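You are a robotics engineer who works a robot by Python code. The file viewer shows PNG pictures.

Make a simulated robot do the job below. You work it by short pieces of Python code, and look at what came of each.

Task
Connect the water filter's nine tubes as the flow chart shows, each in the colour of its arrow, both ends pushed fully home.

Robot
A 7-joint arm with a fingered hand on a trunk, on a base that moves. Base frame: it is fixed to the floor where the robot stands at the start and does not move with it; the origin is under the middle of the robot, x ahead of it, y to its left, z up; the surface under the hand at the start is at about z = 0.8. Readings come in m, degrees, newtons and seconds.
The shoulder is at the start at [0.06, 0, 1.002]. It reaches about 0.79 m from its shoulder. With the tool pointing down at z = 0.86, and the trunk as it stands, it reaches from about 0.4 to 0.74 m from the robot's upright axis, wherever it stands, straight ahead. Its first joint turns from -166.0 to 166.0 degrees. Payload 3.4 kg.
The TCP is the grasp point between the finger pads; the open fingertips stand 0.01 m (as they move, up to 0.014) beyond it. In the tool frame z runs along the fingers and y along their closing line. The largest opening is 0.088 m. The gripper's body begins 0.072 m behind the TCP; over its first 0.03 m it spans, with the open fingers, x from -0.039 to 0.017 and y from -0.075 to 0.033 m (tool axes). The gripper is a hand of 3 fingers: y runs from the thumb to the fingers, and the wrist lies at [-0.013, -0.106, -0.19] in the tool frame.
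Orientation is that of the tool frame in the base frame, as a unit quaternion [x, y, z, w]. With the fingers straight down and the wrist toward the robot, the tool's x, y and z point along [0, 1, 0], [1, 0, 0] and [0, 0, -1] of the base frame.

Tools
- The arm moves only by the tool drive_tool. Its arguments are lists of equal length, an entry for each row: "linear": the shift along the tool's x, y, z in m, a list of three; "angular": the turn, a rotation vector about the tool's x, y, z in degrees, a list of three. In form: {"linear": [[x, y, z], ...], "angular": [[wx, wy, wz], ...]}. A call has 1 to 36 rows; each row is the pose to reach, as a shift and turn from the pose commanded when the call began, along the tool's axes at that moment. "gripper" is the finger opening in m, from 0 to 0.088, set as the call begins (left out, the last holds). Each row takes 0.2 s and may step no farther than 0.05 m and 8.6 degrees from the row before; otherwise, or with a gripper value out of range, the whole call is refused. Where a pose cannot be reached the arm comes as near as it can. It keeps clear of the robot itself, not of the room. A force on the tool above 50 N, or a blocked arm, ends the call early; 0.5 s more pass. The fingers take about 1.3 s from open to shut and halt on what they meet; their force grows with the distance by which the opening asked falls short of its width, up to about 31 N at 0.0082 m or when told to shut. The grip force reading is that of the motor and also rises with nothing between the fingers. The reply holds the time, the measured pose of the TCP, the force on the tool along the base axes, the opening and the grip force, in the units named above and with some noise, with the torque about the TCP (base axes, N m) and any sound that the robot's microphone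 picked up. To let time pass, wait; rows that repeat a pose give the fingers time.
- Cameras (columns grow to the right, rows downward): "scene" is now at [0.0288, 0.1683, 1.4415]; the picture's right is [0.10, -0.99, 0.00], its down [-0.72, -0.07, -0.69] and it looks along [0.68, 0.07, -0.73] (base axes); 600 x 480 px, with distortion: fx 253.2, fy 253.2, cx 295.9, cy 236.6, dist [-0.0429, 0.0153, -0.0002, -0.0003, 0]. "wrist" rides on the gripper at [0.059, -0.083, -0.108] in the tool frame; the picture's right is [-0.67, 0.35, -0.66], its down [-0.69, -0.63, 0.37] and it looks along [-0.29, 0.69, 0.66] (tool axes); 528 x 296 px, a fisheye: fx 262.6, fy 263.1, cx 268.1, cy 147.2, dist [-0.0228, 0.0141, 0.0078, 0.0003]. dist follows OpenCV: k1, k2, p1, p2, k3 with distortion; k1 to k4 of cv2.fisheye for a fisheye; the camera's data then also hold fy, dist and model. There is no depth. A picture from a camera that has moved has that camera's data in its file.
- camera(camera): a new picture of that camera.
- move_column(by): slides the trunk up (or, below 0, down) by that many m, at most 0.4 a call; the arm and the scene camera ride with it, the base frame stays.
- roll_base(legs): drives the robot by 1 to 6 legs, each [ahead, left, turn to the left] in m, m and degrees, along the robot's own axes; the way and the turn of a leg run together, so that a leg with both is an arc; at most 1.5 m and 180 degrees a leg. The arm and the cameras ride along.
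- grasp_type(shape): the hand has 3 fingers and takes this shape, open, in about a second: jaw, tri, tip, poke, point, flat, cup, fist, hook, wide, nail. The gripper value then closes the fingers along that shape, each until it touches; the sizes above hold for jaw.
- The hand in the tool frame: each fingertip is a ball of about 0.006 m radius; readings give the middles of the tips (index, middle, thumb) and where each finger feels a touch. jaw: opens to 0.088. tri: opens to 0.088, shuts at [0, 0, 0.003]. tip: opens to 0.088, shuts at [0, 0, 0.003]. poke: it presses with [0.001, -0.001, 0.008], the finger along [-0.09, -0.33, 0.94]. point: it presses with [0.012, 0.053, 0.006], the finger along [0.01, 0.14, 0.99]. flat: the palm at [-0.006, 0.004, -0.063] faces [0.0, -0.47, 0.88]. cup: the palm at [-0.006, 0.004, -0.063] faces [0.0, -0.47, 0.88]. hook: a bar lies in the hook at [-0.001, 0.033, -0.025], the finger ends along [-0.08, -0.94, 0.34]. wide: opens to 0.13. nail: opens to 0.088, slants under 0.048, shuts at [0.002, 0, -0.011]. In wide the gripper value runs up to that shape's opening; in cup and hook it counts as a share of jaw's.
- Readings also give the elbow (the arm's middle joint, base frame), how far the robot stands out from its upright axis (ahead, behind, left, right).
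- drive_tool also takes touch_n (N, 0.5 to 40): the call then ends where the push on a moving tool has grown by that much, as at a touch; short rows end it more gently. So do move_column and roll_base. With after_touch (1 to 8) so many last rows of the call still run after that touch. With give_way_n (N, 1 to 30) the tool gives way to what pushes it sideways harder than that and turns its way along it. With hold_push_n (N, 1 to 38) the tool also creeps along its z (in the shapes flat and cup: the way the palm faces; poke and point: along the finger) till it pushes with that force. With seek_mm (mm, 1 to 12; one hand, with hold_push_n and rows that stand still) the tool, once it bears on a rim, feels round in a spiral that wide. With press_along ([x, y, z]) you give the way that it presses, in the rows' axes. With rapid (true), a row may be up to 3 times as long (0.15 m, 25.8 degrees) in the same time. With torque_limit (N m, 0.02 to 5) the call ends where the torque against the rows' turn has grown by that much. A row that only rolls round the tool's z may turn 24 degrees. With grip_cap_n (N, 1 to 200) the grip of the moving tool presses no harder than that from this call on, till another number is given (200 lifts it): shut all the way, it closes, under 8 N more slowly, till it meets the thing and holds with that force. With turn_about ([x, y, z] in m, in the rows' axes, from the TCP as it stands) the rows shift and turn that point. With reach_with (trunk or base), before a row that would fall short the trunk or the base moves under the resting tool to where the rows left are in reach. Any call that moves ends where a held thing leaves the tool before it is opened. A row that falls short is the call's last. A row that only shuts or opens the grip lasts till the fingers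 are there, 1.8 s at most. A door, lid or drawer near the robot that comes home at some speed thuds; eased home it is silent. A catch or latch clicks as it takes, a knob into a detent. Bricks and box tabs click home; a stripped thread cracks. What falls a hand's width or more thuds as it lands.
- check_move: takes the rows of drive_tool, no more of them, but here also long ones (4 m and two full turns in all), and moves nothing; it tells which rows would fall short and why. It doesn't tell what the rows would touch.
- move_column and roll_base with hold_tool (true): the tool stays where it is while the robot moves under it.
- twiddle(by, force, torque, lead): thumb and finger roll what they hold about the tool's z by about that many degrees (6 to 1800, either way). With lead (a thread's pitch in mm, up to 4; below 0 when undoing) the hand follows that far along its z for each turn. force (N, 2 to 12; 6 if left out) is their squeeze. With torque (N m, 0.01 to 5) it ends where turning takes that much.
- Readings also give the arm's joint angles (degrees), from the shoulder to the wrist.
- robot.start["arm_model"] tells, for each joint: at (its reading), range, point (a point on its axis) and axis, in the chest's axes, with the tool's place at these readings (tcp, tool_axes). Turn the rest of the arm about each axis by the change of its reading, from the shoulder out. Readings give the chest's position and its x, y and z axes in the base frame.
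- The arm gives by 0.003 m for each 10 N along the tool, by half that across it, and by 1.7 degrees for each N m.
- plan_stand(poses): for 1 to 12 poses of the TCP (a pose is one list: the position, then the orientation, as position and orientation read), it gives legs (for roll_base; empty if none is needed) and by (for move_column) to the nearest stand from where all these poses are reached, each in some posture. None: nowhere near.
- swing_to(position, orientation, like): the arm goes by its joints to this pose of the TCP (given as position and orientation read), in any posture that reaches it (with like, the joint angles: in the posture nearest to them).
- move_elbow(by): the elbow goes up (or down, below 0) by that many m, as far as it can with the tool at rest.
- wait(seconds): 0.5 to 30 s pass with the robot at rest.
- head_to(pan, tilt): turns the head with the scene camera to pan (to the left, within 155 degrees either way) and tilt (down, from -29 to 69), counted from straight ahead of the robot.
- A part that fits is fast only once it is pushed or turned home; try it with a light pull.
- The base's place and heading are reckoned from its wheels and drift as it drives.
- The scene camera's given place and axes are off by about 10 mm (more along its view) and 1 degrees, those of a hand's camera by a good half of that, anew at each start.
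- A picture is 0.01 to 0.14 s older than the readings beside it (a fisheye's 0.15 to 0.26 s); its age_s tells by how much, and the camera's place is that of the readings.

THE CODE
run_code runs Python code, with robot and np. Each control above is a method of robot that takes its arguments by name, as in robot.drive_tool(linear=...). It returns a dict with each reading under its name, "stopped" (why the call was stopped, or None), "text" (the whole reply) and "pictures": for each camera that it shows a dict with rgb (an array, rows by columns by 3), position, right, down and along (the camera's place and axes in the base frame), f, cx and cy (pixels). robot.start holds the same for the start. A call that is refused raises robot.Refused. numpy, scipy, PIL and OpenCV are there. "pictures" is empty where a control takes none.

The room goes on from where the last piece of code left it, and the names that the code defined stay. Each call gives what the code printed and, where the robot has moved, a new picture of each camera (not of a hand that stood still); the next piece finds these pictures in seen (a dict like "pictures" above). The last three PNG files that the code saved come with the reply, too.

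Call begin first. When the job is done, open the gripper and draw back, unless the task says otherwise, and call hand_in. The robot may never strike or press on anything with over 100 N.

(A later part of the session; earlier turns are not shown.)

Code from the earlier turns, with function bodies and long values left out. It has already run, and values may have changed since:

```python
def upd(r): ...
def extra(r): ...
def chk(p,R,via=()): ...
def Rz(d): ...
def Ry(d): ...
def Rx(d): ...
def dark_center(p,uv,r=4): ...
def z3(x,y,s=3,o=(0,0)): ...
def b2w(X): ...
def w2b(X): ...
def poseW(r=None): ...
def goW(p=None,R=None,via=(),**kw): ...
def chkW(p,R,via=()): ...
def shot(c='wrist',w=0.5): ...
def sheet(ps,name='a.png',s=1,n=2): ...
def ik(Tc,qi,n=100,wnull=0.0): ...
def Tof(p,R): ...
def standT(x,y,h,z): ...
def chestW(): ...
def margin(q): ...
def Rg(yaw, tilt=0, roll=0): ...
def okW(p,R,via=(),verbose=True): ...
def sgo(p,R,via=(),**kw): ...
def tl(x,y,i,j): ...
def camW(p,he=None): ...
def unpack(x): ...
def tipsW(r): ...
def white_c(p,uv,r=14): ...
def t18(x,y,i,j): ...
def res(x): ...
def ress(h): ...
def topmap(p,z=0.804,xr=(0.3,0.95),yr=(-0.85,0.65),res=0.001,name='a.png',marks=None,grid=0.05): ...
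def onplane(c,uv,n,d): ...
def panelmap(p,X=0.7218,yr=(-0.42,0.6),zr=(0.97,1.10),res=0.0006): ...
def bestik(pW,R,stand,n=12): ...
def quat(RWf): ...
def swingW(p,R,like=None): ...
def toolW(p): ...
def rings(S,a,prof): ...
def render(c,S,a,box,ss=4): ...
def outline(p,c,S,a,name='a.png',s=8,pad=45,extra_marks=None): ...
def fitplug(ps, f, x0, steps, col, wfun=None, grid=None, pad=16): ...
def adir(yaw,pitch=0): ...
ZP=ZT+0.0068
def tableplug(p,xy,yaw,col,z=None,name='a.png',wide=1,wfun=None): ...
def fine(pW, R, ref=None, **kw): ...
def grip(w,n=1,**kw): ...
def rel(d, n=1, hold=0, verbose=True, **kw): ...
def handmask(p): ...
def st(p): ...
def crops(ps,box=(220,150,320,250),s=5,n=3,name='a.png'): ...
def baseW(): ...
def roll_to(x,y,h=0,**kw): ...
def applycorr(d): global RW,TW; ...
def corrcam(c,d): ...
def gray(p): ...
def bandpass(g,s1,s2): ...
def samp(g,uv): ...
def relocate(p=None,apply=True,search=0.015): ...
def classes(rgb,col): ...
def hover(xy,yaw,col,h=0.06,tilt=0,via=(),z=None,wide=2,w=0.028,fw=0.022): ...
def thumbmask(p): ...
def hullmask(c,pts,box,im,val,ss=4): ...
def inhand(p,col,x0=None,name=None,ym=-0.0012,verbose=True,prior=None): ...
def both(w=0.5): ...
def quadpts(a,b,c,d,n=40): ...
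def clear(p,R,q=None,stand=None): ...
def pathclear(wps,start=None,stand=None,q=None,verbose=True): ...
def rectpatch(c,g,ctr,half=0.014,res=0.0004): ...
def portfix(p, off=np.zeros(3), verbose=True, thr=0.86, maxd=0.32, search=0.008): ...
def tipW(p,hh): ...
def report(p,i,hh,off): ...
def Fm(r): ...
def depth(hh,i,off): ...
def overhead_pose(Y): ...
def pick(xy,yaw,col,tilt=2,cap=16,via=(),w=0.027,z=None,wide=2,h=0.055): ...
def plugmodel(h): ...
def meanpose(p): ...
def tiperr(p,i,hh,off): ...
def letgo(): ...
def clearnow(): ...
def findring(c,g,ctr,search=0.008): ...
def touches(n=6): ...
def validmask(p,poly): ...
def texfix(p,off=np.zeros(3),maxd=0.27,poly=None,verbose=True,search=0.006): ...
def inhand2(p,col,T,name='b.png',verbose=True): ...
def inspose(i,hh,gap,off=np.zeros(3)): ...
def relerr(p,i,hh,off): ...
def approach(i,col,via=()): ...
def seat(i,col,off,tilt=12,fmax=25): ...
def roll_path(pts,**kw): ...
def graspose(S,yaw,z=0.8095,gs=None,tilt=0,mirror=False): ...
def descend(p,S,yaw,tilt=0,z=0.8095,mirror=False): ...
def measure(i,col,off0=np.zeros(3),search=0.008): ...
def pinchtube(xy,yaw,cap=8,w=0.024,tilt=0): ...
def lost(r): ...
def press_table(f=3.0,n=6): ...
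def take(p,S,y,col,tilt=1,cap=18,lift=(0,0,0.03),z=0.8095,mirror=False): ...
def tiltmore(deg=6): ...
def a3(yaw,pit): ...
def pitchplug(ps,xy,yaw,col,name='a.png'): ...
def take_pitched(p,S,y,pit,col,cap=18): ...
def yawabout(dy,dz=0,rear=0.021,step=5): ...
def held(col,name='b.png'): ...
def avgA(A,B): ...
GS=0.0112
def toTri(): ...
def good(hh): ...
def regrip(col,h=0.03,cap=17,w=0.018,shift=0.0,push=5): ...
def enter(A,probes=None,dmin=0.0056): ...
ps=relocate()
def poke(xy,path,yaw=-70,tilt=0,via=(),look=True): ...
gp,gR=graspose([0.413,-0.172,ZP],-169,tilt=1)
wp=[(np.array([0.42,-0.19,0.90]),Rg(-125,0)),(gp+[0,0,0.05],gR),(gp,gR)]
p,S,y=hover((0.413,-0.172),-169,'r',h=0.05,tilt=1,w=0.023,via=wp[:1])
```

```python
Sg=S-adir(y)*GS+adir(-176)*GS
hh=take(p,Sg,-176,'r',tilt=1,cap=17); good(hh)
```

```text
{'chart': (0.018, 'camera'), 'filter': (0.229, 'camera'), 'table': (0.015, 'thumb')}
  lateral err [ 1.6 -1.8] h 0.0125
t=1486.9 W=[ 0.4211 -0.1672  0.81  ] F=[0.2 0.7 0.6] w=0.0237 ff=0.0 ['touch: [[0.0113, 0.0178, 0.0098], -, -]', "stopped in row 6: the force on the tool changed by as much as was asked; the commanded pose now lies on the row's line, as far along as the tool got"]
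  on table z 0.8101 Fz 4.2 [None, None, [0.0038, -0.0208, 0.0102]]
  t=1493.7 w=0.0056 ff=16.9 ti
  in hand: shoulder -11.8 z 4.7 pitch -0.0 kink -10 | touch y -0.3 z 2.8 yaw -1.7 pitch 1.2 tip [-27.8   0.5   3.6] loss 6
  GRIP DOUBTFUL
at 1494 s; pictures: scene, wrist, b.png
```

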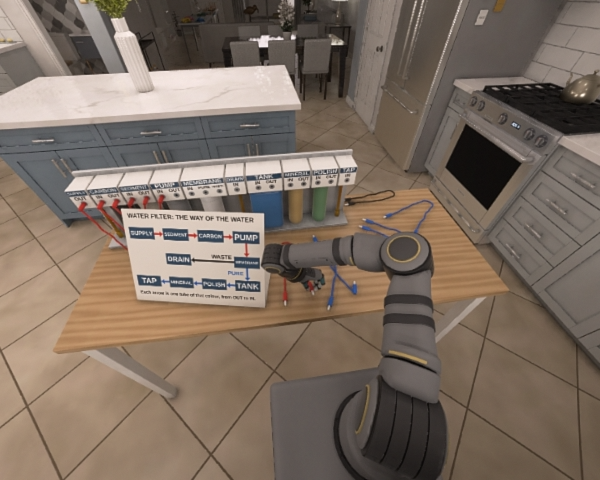

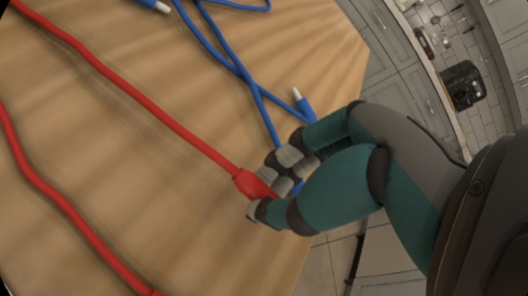

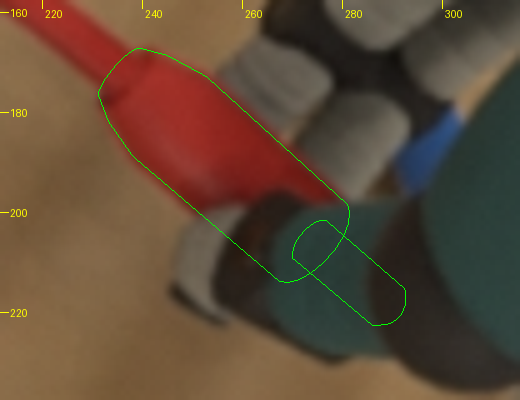

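```python
for k in range(4):
    r=upd(robot.drive_tool(linear=[[0,0,0]]*2,angular=[[0,0,0]]*2)); print(r['width'],r['finger_force'],r['fingertips'])
r=sgo(np.array([0.43,-0.19,0.85]),Rg(-150,3),step=0.015,hold=1,verbose=False)
hh=held('r',name='a.png')
r=sgo(np.array([0.45,-0.19,0.85]),Rg(-110,3),step=0.015,hold=1,verbose=False)
hh=held('r')
```

```text
0.0056 17.7 [[0.0072, 0.0099, 0.0029], [-0.007, 0.0094, 0.0029], [0.0, -0.0112, 0.0027]]
0.0056 16.7 [[0.0072, 0.0099, 0.0029], [-0.007, 0.0094, 0.0029], [0.0, -0.0112, 0.0027]]
0.0056 16.9 [[0.0072, 0.0099, 0.0029], [-0.007, 0.0094, 0.0029], [0.0, -0.0112, 0.0027]]
0.0056 16.7 [[0.0072, 0.0099, 0.0029], [-0.007, 0.0094, 0.0029], [0.0, -0.0112, 0.0027]]
  t=1498.4 w=0.0049 ff=17.0 ti
  in hand: shoulder -11.7 z 4.5 pitch 0.8 kink -2 | touch y -0.7 z 3.1 yaw -3.9 pitch -2.9 tip [-27.7   1.2   3.6] loss 6
  t=1502.5 w=0.0052 ff=16.6 ti
  in hand: shoulder -11.3 z 4.3 pitch 0.0 kink 8 | touch y -0.3 z 2.8 yaw 1.2 pitch -0.4 tip [-27.3  -0.9   3.3] loss 24
at 1504 s; pictures: scene, wrist, a.png, b.png
```

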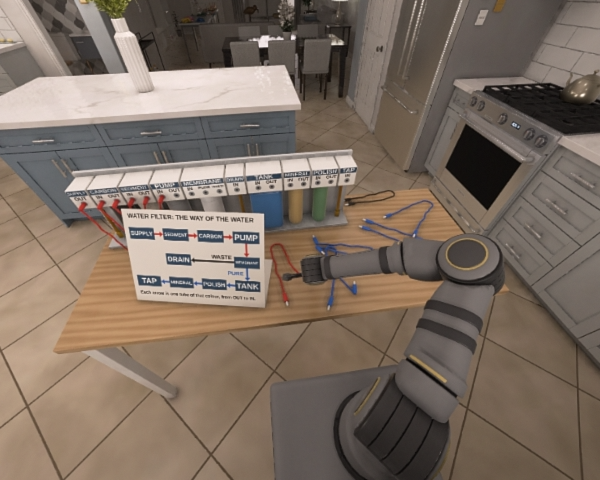

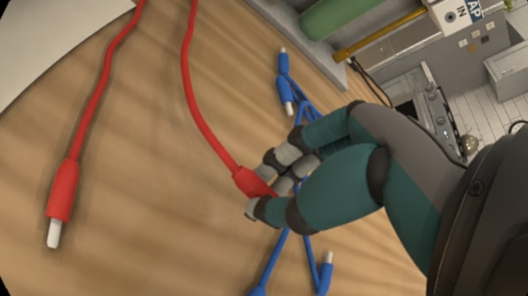

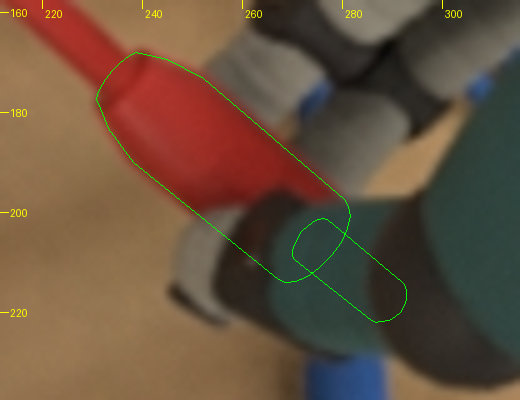

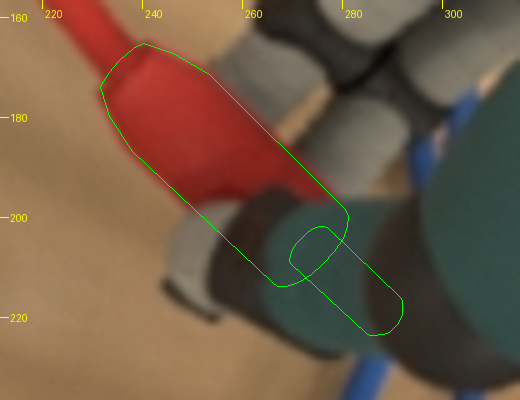

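```python
r=sgo(np.array([0.50,-0.18,0.89]),Rg(-110,10),step=0.015,hold=1,verbose=False)
hh=held('r',name='a.png')
if hh is not None and hh['x'][2]>-5:
    r=sgo(np.array([0.53,-0.18,0.95]),Rg(-100,20),step=0.015,hold=1,verbose=False)
    hh=held('r')
```

```text
t=1510.5 w=0.0053 ff=17.4 ti
  in hand: shoulder -12.1 z 4.8 pitch -6.6 kink 4 | touch y -0.4 z 2.7 yaw 1.9 pitch -1.2 tip [-28.   -1.3   1.2] loss 9
at 1512 s; pictures: scene, wrist, a.png
```

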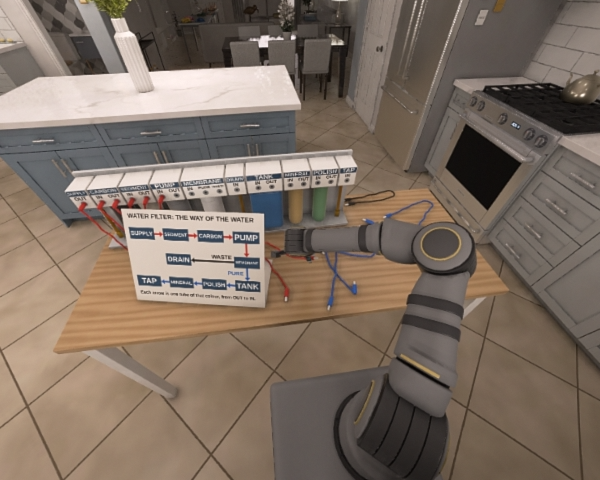

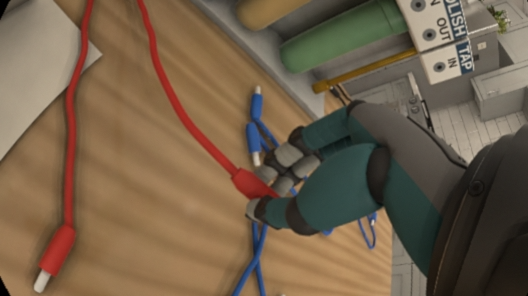

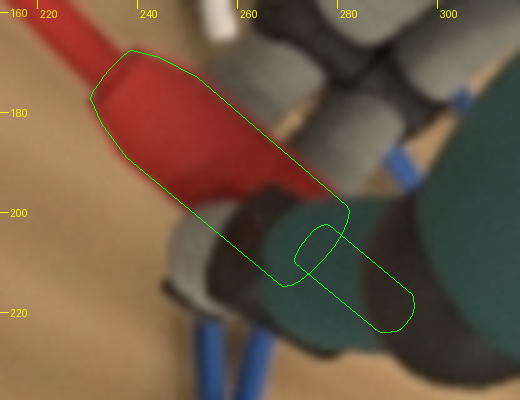

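```python
r=sgo(np.array([0.44,-0.17,0.826]),Rg(-150,-2),via=[(np.array([0.46,-0.18,0.86]),Rg(-130,3))],step=0.02,hold=1,verbose=False)
r=rel([0,0,-0.018],6,touch_n=2.5)
grip(0.022,2)
rel([0,0,0.06],3)
r=sgo(np.array([0.47,-0.20,0.88]),Rg(-85,0),step=0.02,hold=1,verbose=False)
pa=shot(); topmap(pa,z=0.804,xr=(0.36,0.70),yr=(-0.30,-0.02),res=0.0005,name='a.png',grid=0.02)
```

```text
t=1518.7 W=[ 0.4402 -0.1696  0.8107] F=[ 0.1 -0.8  1.5] w=0.0053 ff=16.5 ['touch: [[0.0069, 0.0059, 0.0021], [-0.0068, 0.0072, 0.0031], [0.0004, -0.0072, 0.0027]]', "stopped in row 6: the force on the tool changed by as much as was asked; the commanded pose now lies on the row's line, as far along as the tool got"]
t=1520.4 p=[0.4882 0.0083 0.8104] F=[0.3, 0.1, 1.0] w=0.0217 ff=0.1 q=[32.8, 73.0, 60.7, 111.6, -111.2, 83.9, 142.2] stopped=None [[0.0083, 0.0174, 0.0046], [-0.0068, 0.017, 0.0026], [-0.0008, -0.018, 0.0025]] ['mean force: [0.08, -0.34, 1.06]', "joints allow a turn about the tool's z of: [130.0, -360.0]"]
t=1521.5 W=[ 0.4385 -0.1693  0.8723] F=[-0.4  1.5  0.6] w=0.0219 ff=0.1 []
at 1525 s; pictures: scene, wrist, a.png
```

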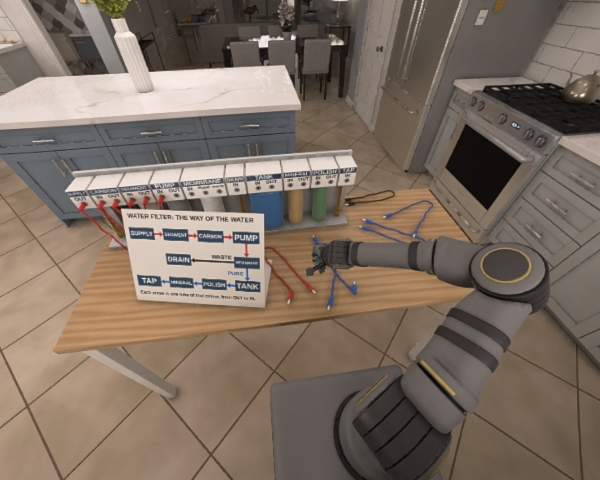

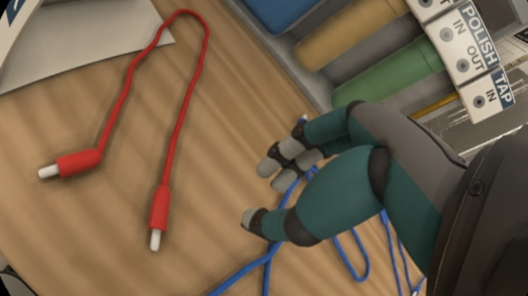

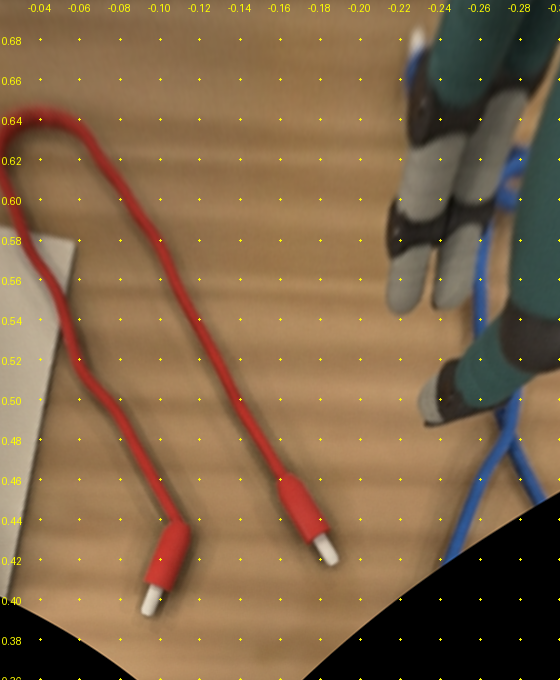

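```python
p,S,y=hover((0.432,-0.179),-150,'r',h=0.05,tilt=1,w=0.023)
hh=take(p,S,y,'r',tilt=1,cap=17); good(hh)
d=-adir(y); ps=[]
for dx,z in ((0.015,0.88),(0.045,0.92),(0.085,0.95)):
    r=sgo(np.array([S[0],S[1]-0.3*dx,0])+d*(GS+dx)+[0,0,z],Rg(y+dx*200,1),step=0.015,hold=1,verbose=False)
    hh=held('r'); ps.append(shot())
    if hh is None or hh['x'][2]<-7: break
crops(ps,box=(150,100,330,280),s=3,name='a.png',n=3)
```

```text
t=1527.0 p=[ 0.4775 -0.0109  0.8592] F=[0.0, 0.7, -0.8] w=0.0226 ff=0.1 q=[38.9, 66.7, 67.6, 117.0, -104.2, 87.3, 137.0] stopped=None err mm [ 0.3  1.2 -0.3] deg 0.2 ["joints allow a turn about the tool's z of: [140.0, -90.0]"]
plug [ 0.4308 -0.175   0.8063] yaw -148.3 loss 241.1
{'chart': (0.004, 'camera'), 'filter': (0.249, 'finger'), 'table': (0.015, 'thumb')}
  lateral err [2.  1.2] h 0.0133
t=1530.8 W=[ 0.4398 -0.1683  0.8102] F=[0.2 0.  1.3] w=0.0231 ff=0.1 ['touch: [[0.0113, 0.0182, 0.0096], -, -]', "stopped in row 6: the force on the tool changed by as much as was asked; the commanded pose now lies on the row's line, as far along as the tool got"]
  on table z 0.8098 Fz 2.7 [[0.0114, 0.0181, 0.0105], None, [0.0034, -0.0209, 0.0107]]
  t=1537.2 w=0.0086 ff=17.1 ti
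  in hand: shoulder -12.8 z 4.4 pitch 4.1 kink -6 | touch y -0.9 z 3.1 yaw -1.2 pitch 8.8 tip [-28.7  -0.4   5.6] loss 4
  grip good
  t=1539.5 w=0.0081 ff=16.9 ti
  in hand: shoulder -12.9 z 4.0 pitch 5.5 kink -3 | touch y -1.4 z 3.4 yaw -1.4 pitch 9.6 tip [-28.7  -0.7   6.1] loss 3
  t=1543.0 w=0.0086 ff=16.6 ti
  in hand: shoulder -13.5 z 4.2 pitch 3.5 kink -9 | touch y -1.2 z 3.5 yaw -1.8 pitch -4.5 tip [-29.4  -0.3   4.6] loss 3
  t=1546.1 w=0.0086 ff=16.8 ti
  in hand: shoulder -13.7 z 4.4 pitch 2.6 kink -10 | touch y -1.3 z 3.3 yaw -1.9 pitch -7.3 tip [-29.7  -0.2   4. ] loss 4
at 1547 s; pictures: scene, wrist, b.png, a.png
```

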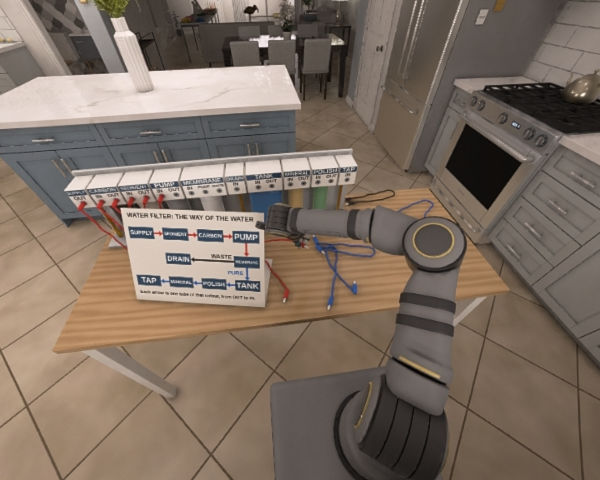

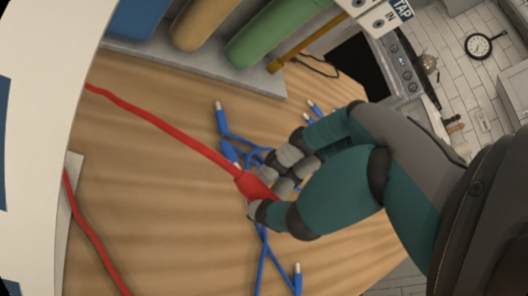

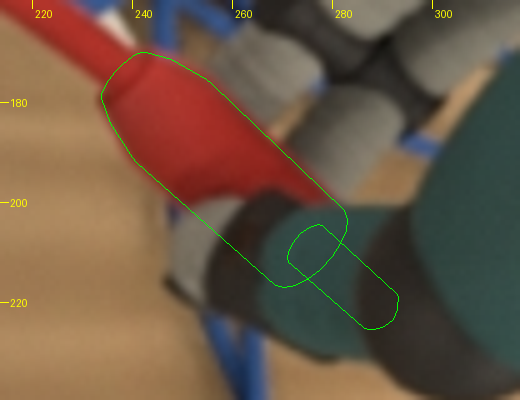

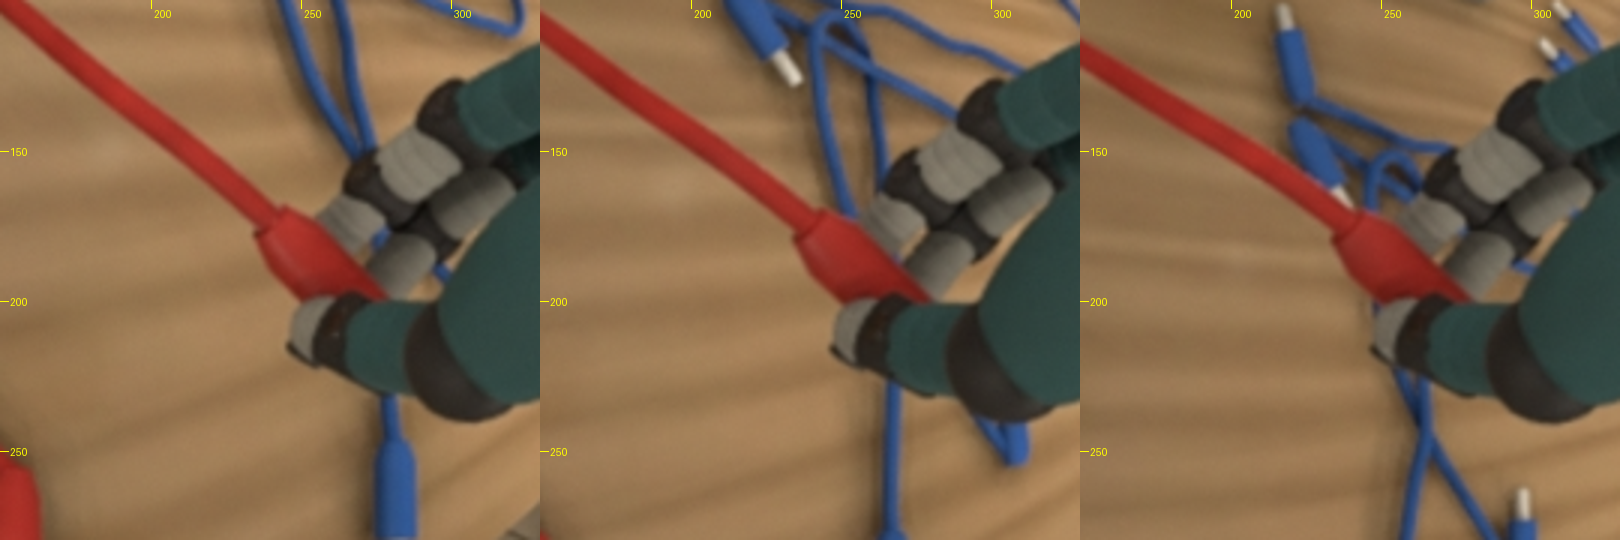

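```python
def sgo(p,R,via=(),cmin=0.006,**kw):
    w,me,_=pathclear(list(via)+[(p,R)],verbose=False)
    c0=clear(*poseW())
    for k in ('chart','filter'):
        if w[k][0]<min(cmin,c0[k][0]-0.001): raise RuntimeError('too near %s %s'%(k,w[k]))
    if not okW(p,R,via): raise RuntimeError('unreachable')
    return goW(p,R,via,**kw)
print(poseW()[0],clear(*poseW()))
wp=[(np.array([0.52,-0.19,0.93]),Rg(-120,1)),(np.array([0.535,-0.19,0.828]),Rg(-110,0))]
pathclear(wp)
r=sgo(*wp[-1],via=wp[:-1],step=0.02,hold=1,verbose=False)
r=rel([0,0,-0.02],6,touch_n=2.5)
grip(0.022,2)
rel([0,-0.005,0.06],3)
r=sgo(np.array([0.43,-0.17,0.88]),Rg(-80,0),step=0.02,hold=1,verbose=False)
pa=shot(); topmap(pa,z=0.804,xr=(0.34,0.70),yr=(-0.30,-0.0),res=0.0005,name='a.png',grid=0.02)
```

```text
[ 0.5118 -0.1503  0.9498] {'chart': (np.float64(0.022241096308704193), 'camera'), 'filter': (np.float64(0.169311968861528), 'finger'), 'table': (np.float64(0.1550411197387651), 'thumb')}
clear {'chart': (np.float64(0.027), 'camera', [0.52, -0.17, 0.94]), 'filter': (np.float64(0.154), 'finger', [0.54, -0.19, 0.83]), 'table': (np.float64(0.033), 'thumb', [0.54, -0.19, 0.83])} ik err 0.000 margin 40 [  42.   73.   63.  102. -121.   57.   95.]
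t=1551.0 W=[ 0.5352 -0.1872  0.8108] F=[0.2 0.3 2. ] w=0.0088 ff=17.3 ['touch: [[0.0079, 0.0051, 0.004], [-0.0078, 0.0074, 0.0033], [-0.0007, -0.0064, 0.0027]]', "stopped in row 6: the force on the tool changed by as much as was asked; the commanded pose now lies on the row's line, as far along as the tool got"]
t=1552.3 p=[0.5839 0.0245 0.8112] F=[-0.1, -0.7, 0.5] w=0.0224 ff=0.0 q=[41.1, 75.3, 61.4, 100.5, -122.3, 55.7, 95.9] stopped=None [[0.0068, 0.0175, 0.0028], [-0.0074, 0.0174, 0.0033], [0.0, -0.0184, 0.0023]] ['mean force: [-0.16, 0.24, 0.71]', "joints allow a turn about the tool's z of: [100.0, -40.0]"]
t=1553.4 W=[ 0.534  -0.1931  0.8696] F=[0.3 0.2 0.5] w=0.0224 ff=0.0 []
at 1556 s; pictures: scene, wrist, a.png
```

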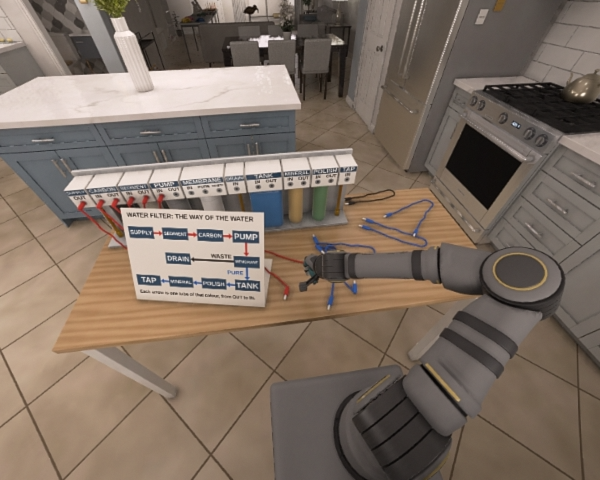

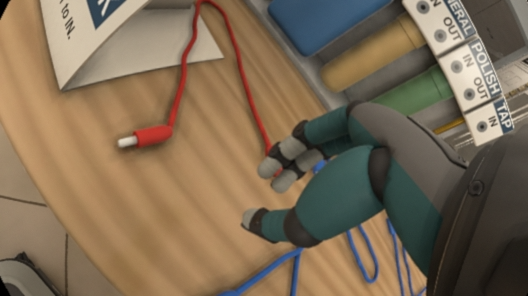

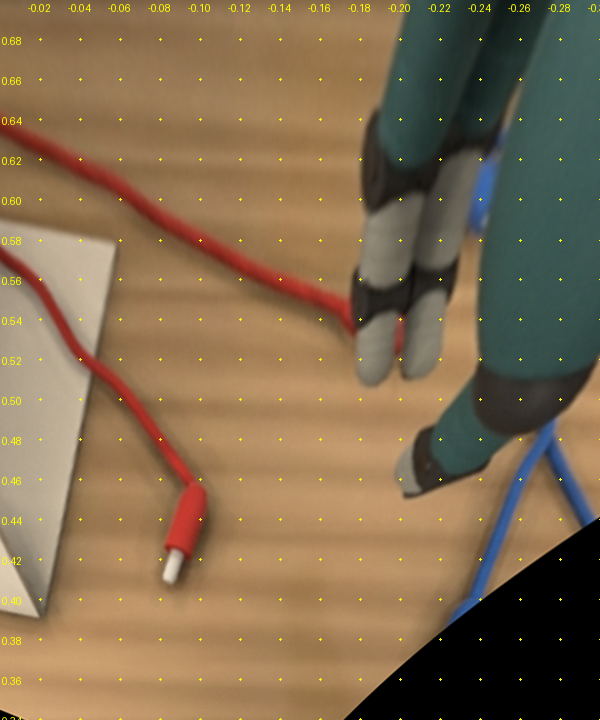

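```python
pa=poke((0.414,-0.071),[(0.414,-0.10),(0.426,-0.125),(0.444,-0.140)],yaw=-70,tilt=-8)
```

```text
clear {'chart': (np.float64(0.023), 'finger', [0.41, -0.07, 0.86]), 'filter': (np.float64(0.235), 'finger', [0.44, -0.14, 0.81]), 'table': (np.float64(0.013), 'thumb', [0.41, -0.07, 0.81])} ik err 0.000 margin 16 [  57.   70.   59.  120. -127.   25.   72.]
t=1562.1 W=[ 0.4115 -0.0751  0.8081] F=[ 0.2 -1.2  2. ] w=0.0001 ff=0.1 ['touch: [[0.0011, 0.0019, 0.0079], -, -]', "stopped in row 6: the force on the tool changed by as much as was asked; the commanded pose now lies on the row's line, as far along as the tool got"]
stopped in row 4: the force on the tool changed by as much a
at 1571 s; pictures: scene, wrist, b.png, a.png
```

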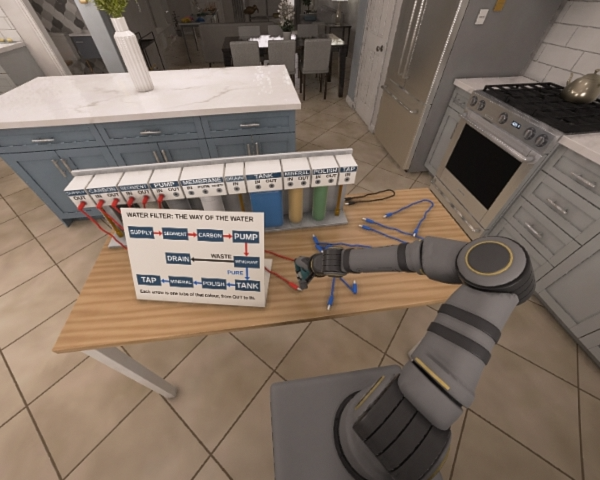

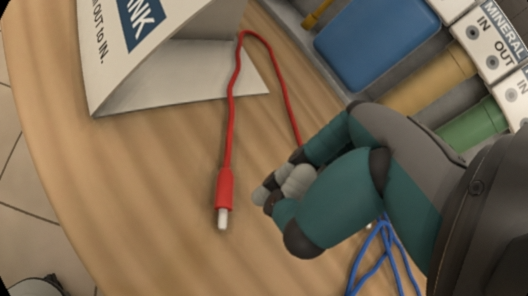

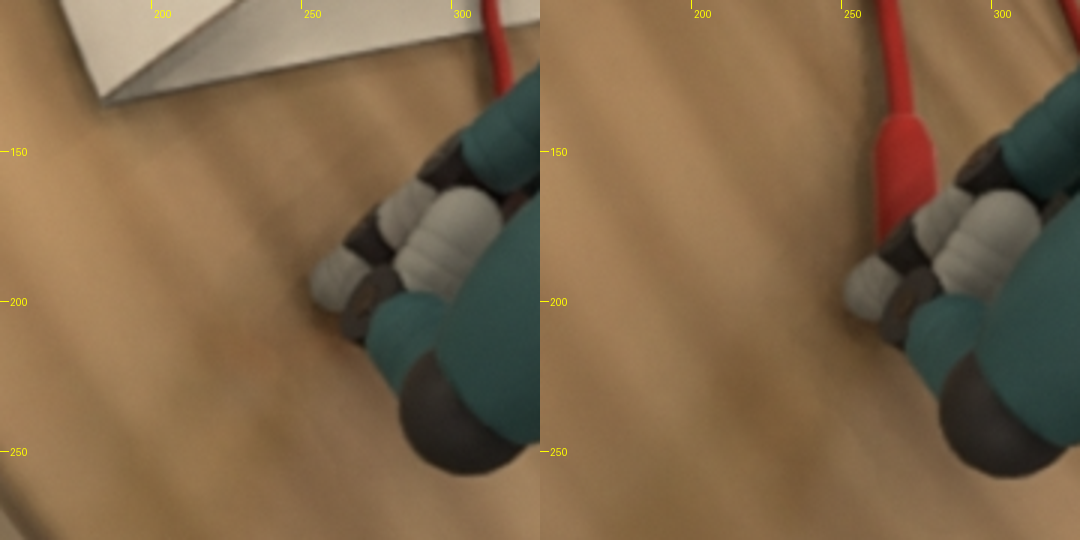

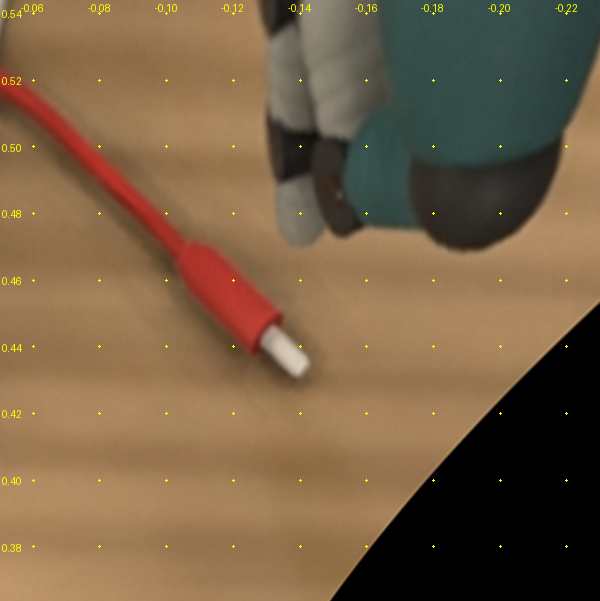

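```python
pa=poke((0.432,-0.117),[(0.448,-0.135),(0.467,-0.147)],yaw=-70,tilt=-3)
```

```text
clear {'chart': (np.float64(0.063), 'finger', [0.43, -0.12, 0.86]), 'filter': (np.float64(0.214), 'finger', [0.47, -0.15, 0.81]), 'table': (np.float64(0.014), 'thumb', [0.47, -0.15, 0.81])} ik err 0.000 margin 20 [  51.   67.   57.  116. -127.   26.   73.]
t=1576.1 W=[ 0.4292 -0.118   0.8076] F=[-0.  -0.6  2.6] w=0.0001 ff=0.1 ['touch: [[0.0052, -0.0001, 0.0075], -, -]', "stopped in row 6: the force on the tool changed by as much as was asked; the commanded pose now lies on the row's line, as far along as the tool got"]
at 1584 s; pictures: scene, wrist, b.png, a.png
```

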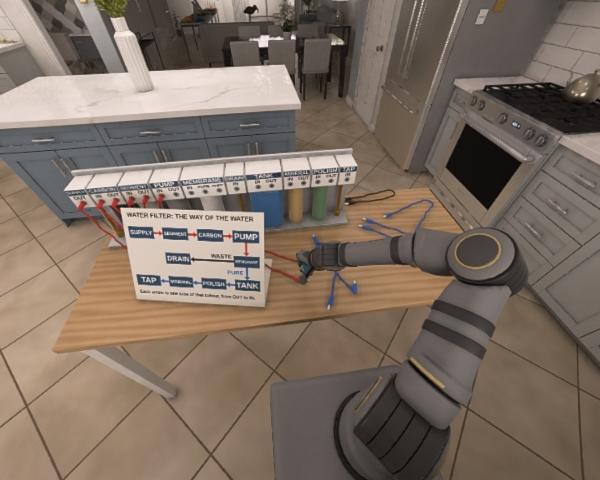

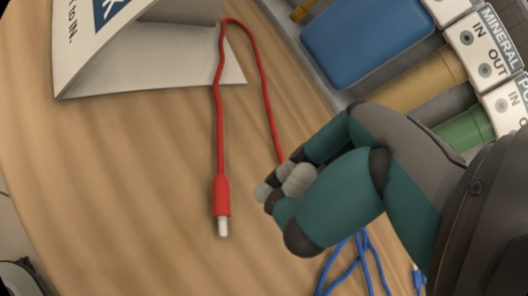

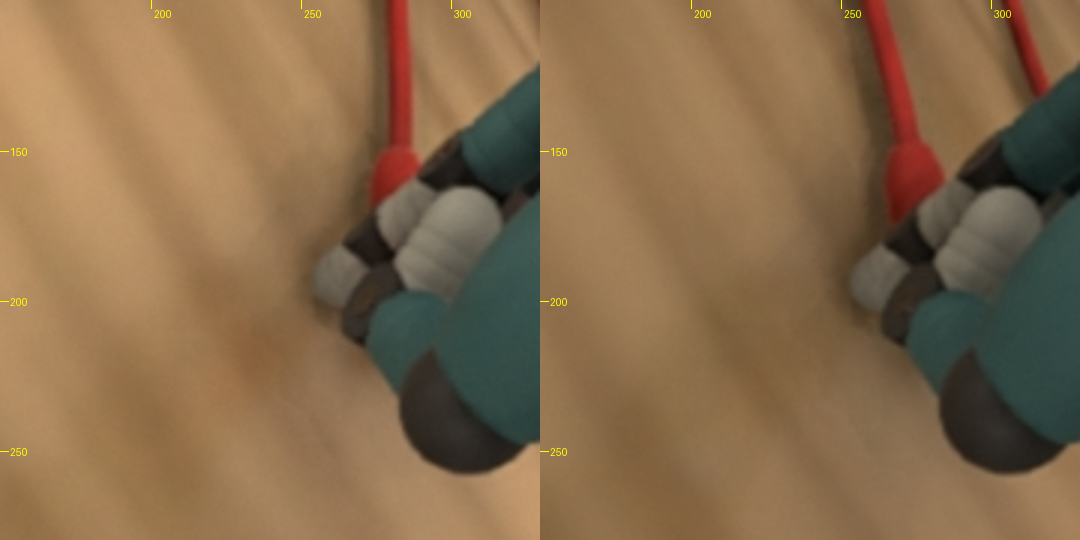

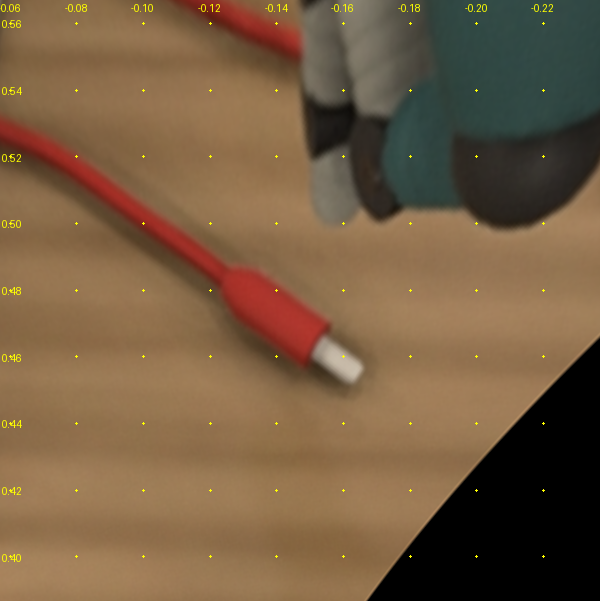

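```python
upd(robot.grasp_type(shape='tri')); upd(robot.drive_tool(linear=[[0,0,0]],angular=[[0,0,0]],gripper=0.024,grip_cap_n=17))
p,S,y=hover((0.531,-0.199),-110,'r',h=0.05,tilt=1.5,w=0.023)
gp,gR=graspose(S,y,tilt=1.5); print(clear(gp,gR))
```

```text
t=1588.2 p=[0.5817 0.0018 0.8558] F=[0.0, 0.2, 0.4] w=0.0234 ff=0.1 q=[42.1, 60.6, 58.3, 105.4, -110.6, 50.1, 94.3] stopped=None err mm [-2.1 -0.5 -3.7] deg 0.6 ["joints allow a turn about the tool's z of: [110.0, -30.0]"]
plug [ 0.5276 -0.1987  0.8063] yaw -114.7 loss 298.4
{'chart': (np.float64(0.03474271182869339), 'camera'), 'filter': (np.float64(0.15079777369408962), 'finger'), 'table': (np.float64(0.014994859874633346), 'thumb')}
at 1589 s; pictures: scene, wrist, a.png
```

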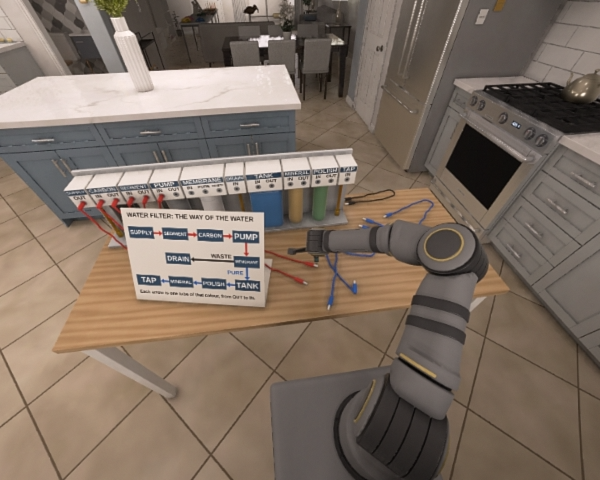

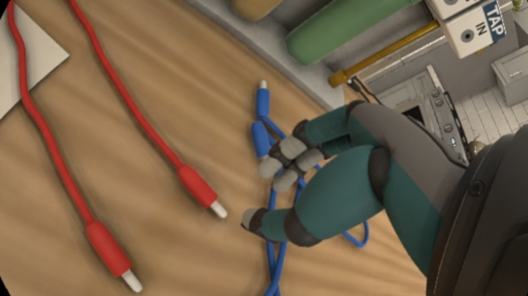

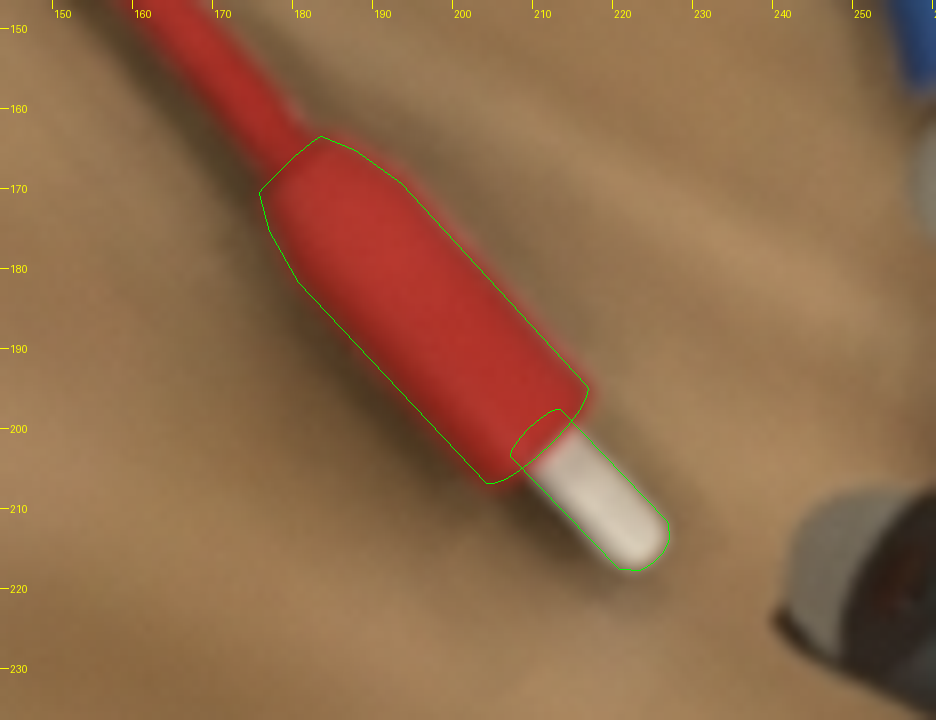

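```python
def takegood(p,S,y,col,tilt=1.5,cap=17,tries=3):
    hh=take(p,S,y,col,tilt=tilt,cap=cap)
    for k in range(tries):
        if hh is None or good(hh): break
        hh=regrip(col,cap=cap,shift=float(np.clip(hh['x'][0]+0.012,-0.003,0.003)))
    return hh
hh=takegood(p,S,y,'r')
ps=[]
if hh is not None and good(hh):
  for q,yw,tl in (([0.57,-0.21,0.95],-110,10),([0.59,-0.20,1.07],-90,20)):
    r=sgo(np.array(q),Rg(yw,tl),step=0.02,hold=1,verbose=False)
    hh=held('r'); ps.append(shot('scene'))
    if hh is None or hh['x'][2]<-7: break
  crops(ps,box=(240,130,400,330),s=4,name='a.png',n=2)
```

```text
{'chart': (0.035, 'camera'), 'filter': (0.151, 'finger'), 'table': (0.015, 'thumb')}
  lateral err [-2.7 -0.2] h 0.0120
t=1592.1 W=[ 0.5316 -0.1872  0.8083] F=[-1.1 -0.1  1.3] w=0.0242 ff=0.1 ['touch: [[0.0106, 0.017, 0.0094], -, [0.0028, -0.0204, 0.01]]', "stopped in row 6: the force on the tool changed by as much as was asked; the commanded pose now lies on the row's line, as far along as the tool got"]
  on table z 0.8100 Fz 2.9 [None, None, [0.0034, -0.0204, 0.0103]]
  t=1601.5 w=0.0071 ff=17.4 ti
  in hand: shoulder -14.1 z 4.1 pitch -0.4 kink 4 | touch y -1.2 z 2.8 yaw 4.1 pitch 7.0 tip [-30.   -3.4   3.6] loss 2
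  GRIP DOUBTFUL
  on table z 0.8102 Fz 3.2 [[0.0111, 0.0145, 0.01], None, None]
  closed w 0.007 [[0.0075, 0.0085, 0.0042], [-0.0083, 0.0086, 0.0031], [-0.0003, -0.0118, 0.0029]]
  t=1613.8 w=0.0072 ff=17.0 ti
  in hand: shoulder -10.0 z 5.4 pitch 4.0 kink -23 | touch y -1.3 z 3.1 yaw -3.8 pitch -4.4 tip [-25.9   0.4   5. ] loss 6
  GRIP DOUBTFUL
  on table z 0.8102 Fz 3.0 [[0.0108, 0.0152, 0.0107], None, [0.0028, -0.0185, 0.0101]]
  closed w 0.0088 [[0.0082, 0.0099, 0.0031], [-0.0079, 0.0099, 0.0028], [-0.0002, -0.0114, 0.0022]]
  t=1625.6 w=0.0081 ff=17.0 ti
  in hand: shoulder -13.5 z 4.4 pitch 0.6 kink 0 | touch y -0.2 z 2.6 yaw 0.4 pitch -2.9 tip [-29.5  -0.4   3.3] loss 3
  grip good
  grip good
  t=1628.9 w=0.0077 ff=17.1 ti
  in hand: shoulder -14.1 z 4.6 pitch -0.0 kink -11 | touch y -0.2 z 2.6 yaw -0.3 pitch -1.8 tip [-30.1  -0.1   3.2] loss 3
  t=1632.9 w=0.0078 ff=16.9 ti
  in hand: shoulder -13.8 z 4.4 pitch -6.4 kink -13 | touch y -0.4 z 3.1 yaw 3.8 pitch -5.1 tip [-29.6  -2.4   0.8] loss 10
at 1633 s; pictures: scene, wrist, b.png, a.png
```

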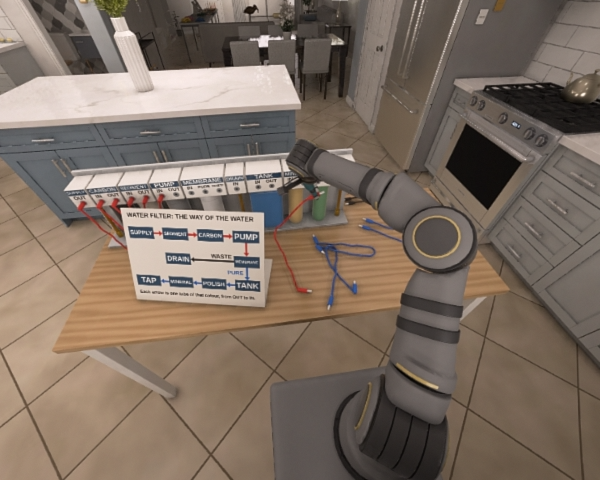

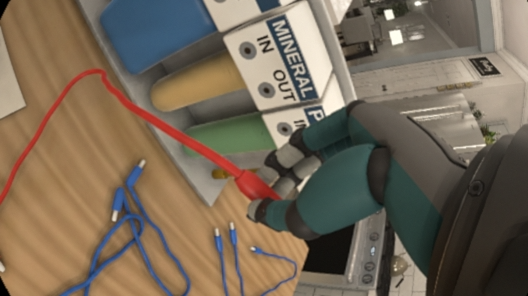

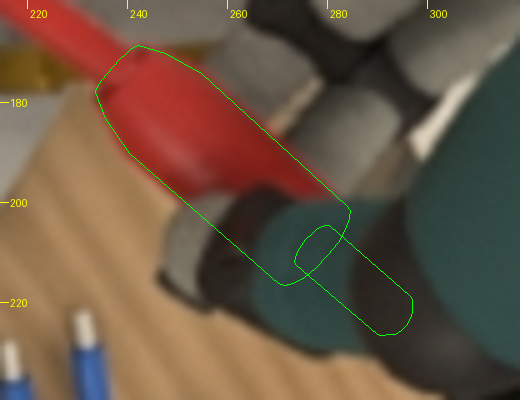

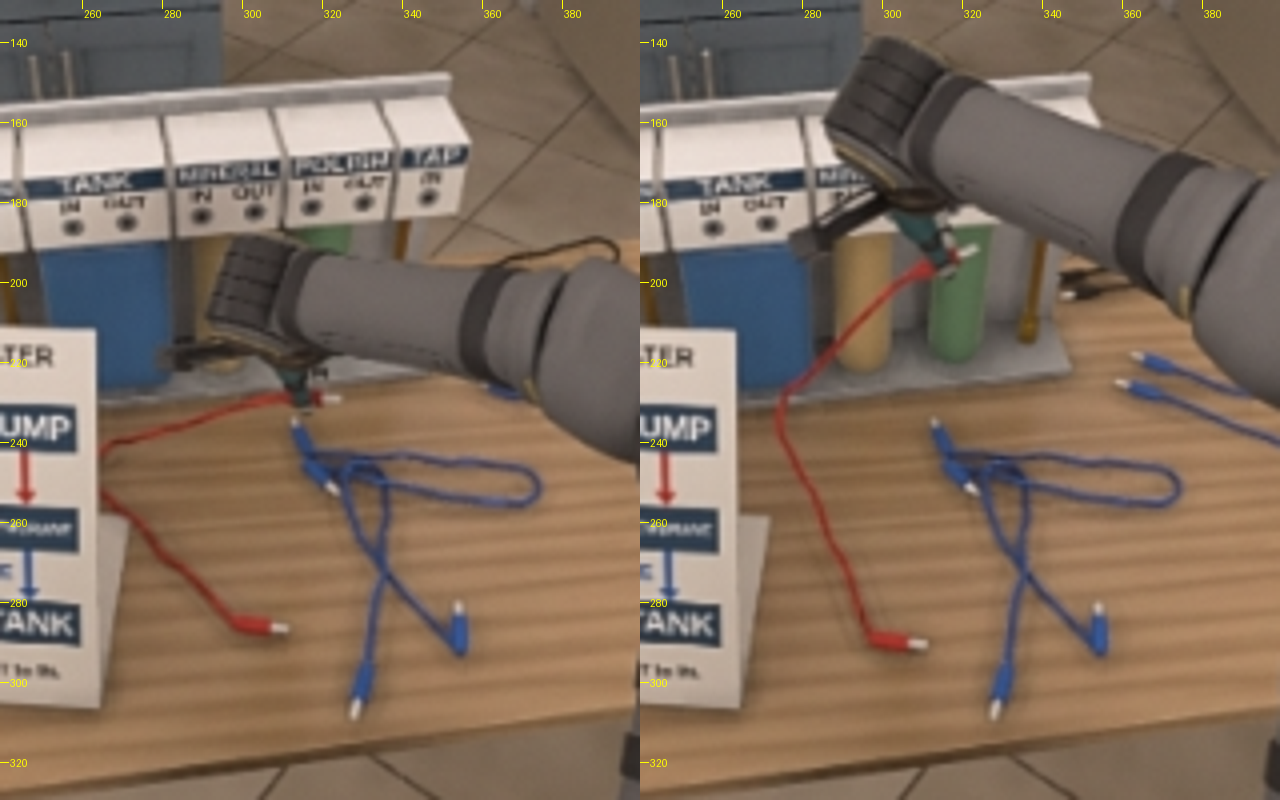

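```python
wp=[(np.array([0.55,-0.205,0.95]),Rg(-125,8)),(np.array([0.505,-0.205,0.83]),Rg(-150,-3))]
pathclear(wp)
r=sgo(*wp[-1],via=wp[:-1],step=0.025,hold=1,verbose=False)
r=rel([0,0,-0.022],6,touch_n=2.5)
grip(0.022,2)
rel([0,-0.005,0.06],3)
r=sgo(np.array([0.44,-0.18,0.87]),Rg(-100,0),step=0.02,hold=1,verbose=False)
pa=shot(); topmap(pa,z=0.804,xr=(0.34,0.70),yr=(-0.30,-0.0),res=0.0005,name='a.png',grid=0.02)
```

```text
clear {'chart': (np.float64(0.019), 'camera', [0.55, -0.2, 0.95]), 'filter': (np.float64(0.096), 'finger', [0.58, -0.2, 1.05]), 'table': (np.float64(0.035), 'thumb', [0.5, -0.2, 0.83])} ik err 0.000 margin 39 [ 27.  62.  49. 100. -99.  68. 133.]
t=1638.7 W=[ 0.5071 -0.2034  0.8101] F=[-0.7  0.1 -0.2] w=0.0081 ff=16.7 ['touch: [[0.0062, 0.0066, 0.0035], [-0.0079, 0.0063, 0.0031], [-0.0016, -0.0076, 0.0021]]', "stopped in row 6: the force on the tool changed by as much as was asked; the commanded pose now lies on the row's line, as far along as the tool got"]
t=1640.6 p=[ 0.5619 -0.0011  0.8111] F=[-0.1, -0.3, 1.7] w=0.0227 ff=0.0 q=[25.7, 64.6, 48.1, 98.1, -101.7, 67.4, 133.6] stopped=None [[0.0073, 0.0163, 0.0042], [-0.0073, 0.0186, 0.0042], [-0.0003, -0.0176, 0.0031]] ['mean force: [0.27, 0.14, 0.89]', 'touch: [-, [-0.0099, 0.0173, 0.0108], -]', "joints allow a turn about the tool's z of: [100.0, -200.0]"]
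t=1641.8 W=[ 0.5061 -0.2085  0.8721] F=[0.3 0.4 0.8] w=0.0217 ff=0.0 []
at 1644 s; pictures: scene, wrist, a.png
```

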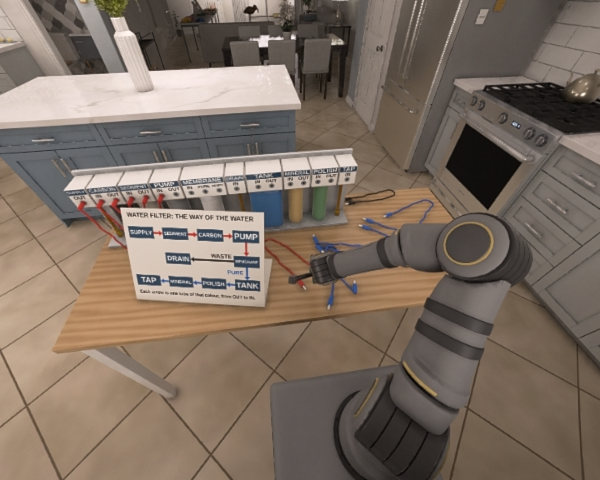

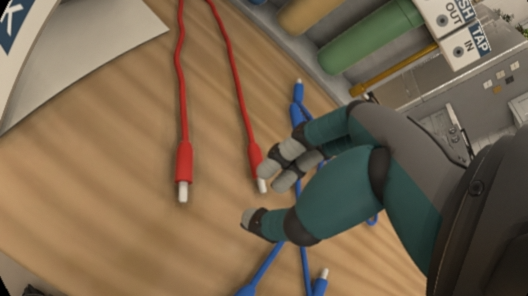

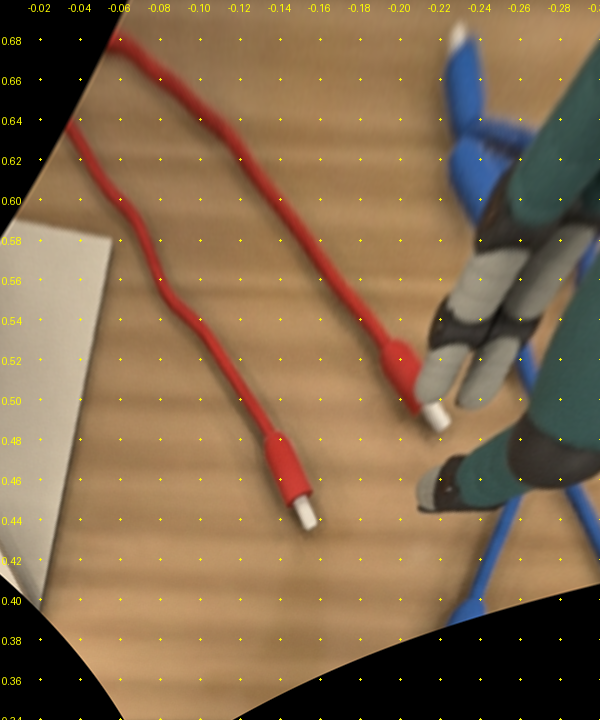

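```python
pa=poke((0.521,-0.131),[(0.508,-0.108),(0.494,-0.084)],yaw=-75,tilt=-3)
topmap(pa,z=0.806,xr=(0.40,0.60),yr=(-0.24,-0.04),res=0.0003,name='a.png',grid=0.02)
```

```text
clear {'chart': (np.float64(0.042), 'camera', [0.49, -0.09, 0.81]), 'filter': (np.float64(0.162), 'finger', [0.52, -0.13, 0.81]), 'table': (np.float64(0.014), 'thumb', [0.49, -0.09, 0.81])} ik err 0.000 margin 23 [  32.   63.   51.  109. -125.   28.   90.]
t=1650.5 W=[ 0.5218 -0.1323  0.8096] F=[ 0.4 -1.3  2.1] w=0.0002 ff=0.1 ['touch: [[0.0042, 0.0032, 0.0088], -, -]', "stopped in row 6: the force on the tool changed by as much as was asked; the commanded pose now lies on the row's line, as far along as the tool got"]
at 1658 s; pictures: scene, wrist, b.png, a.png
```

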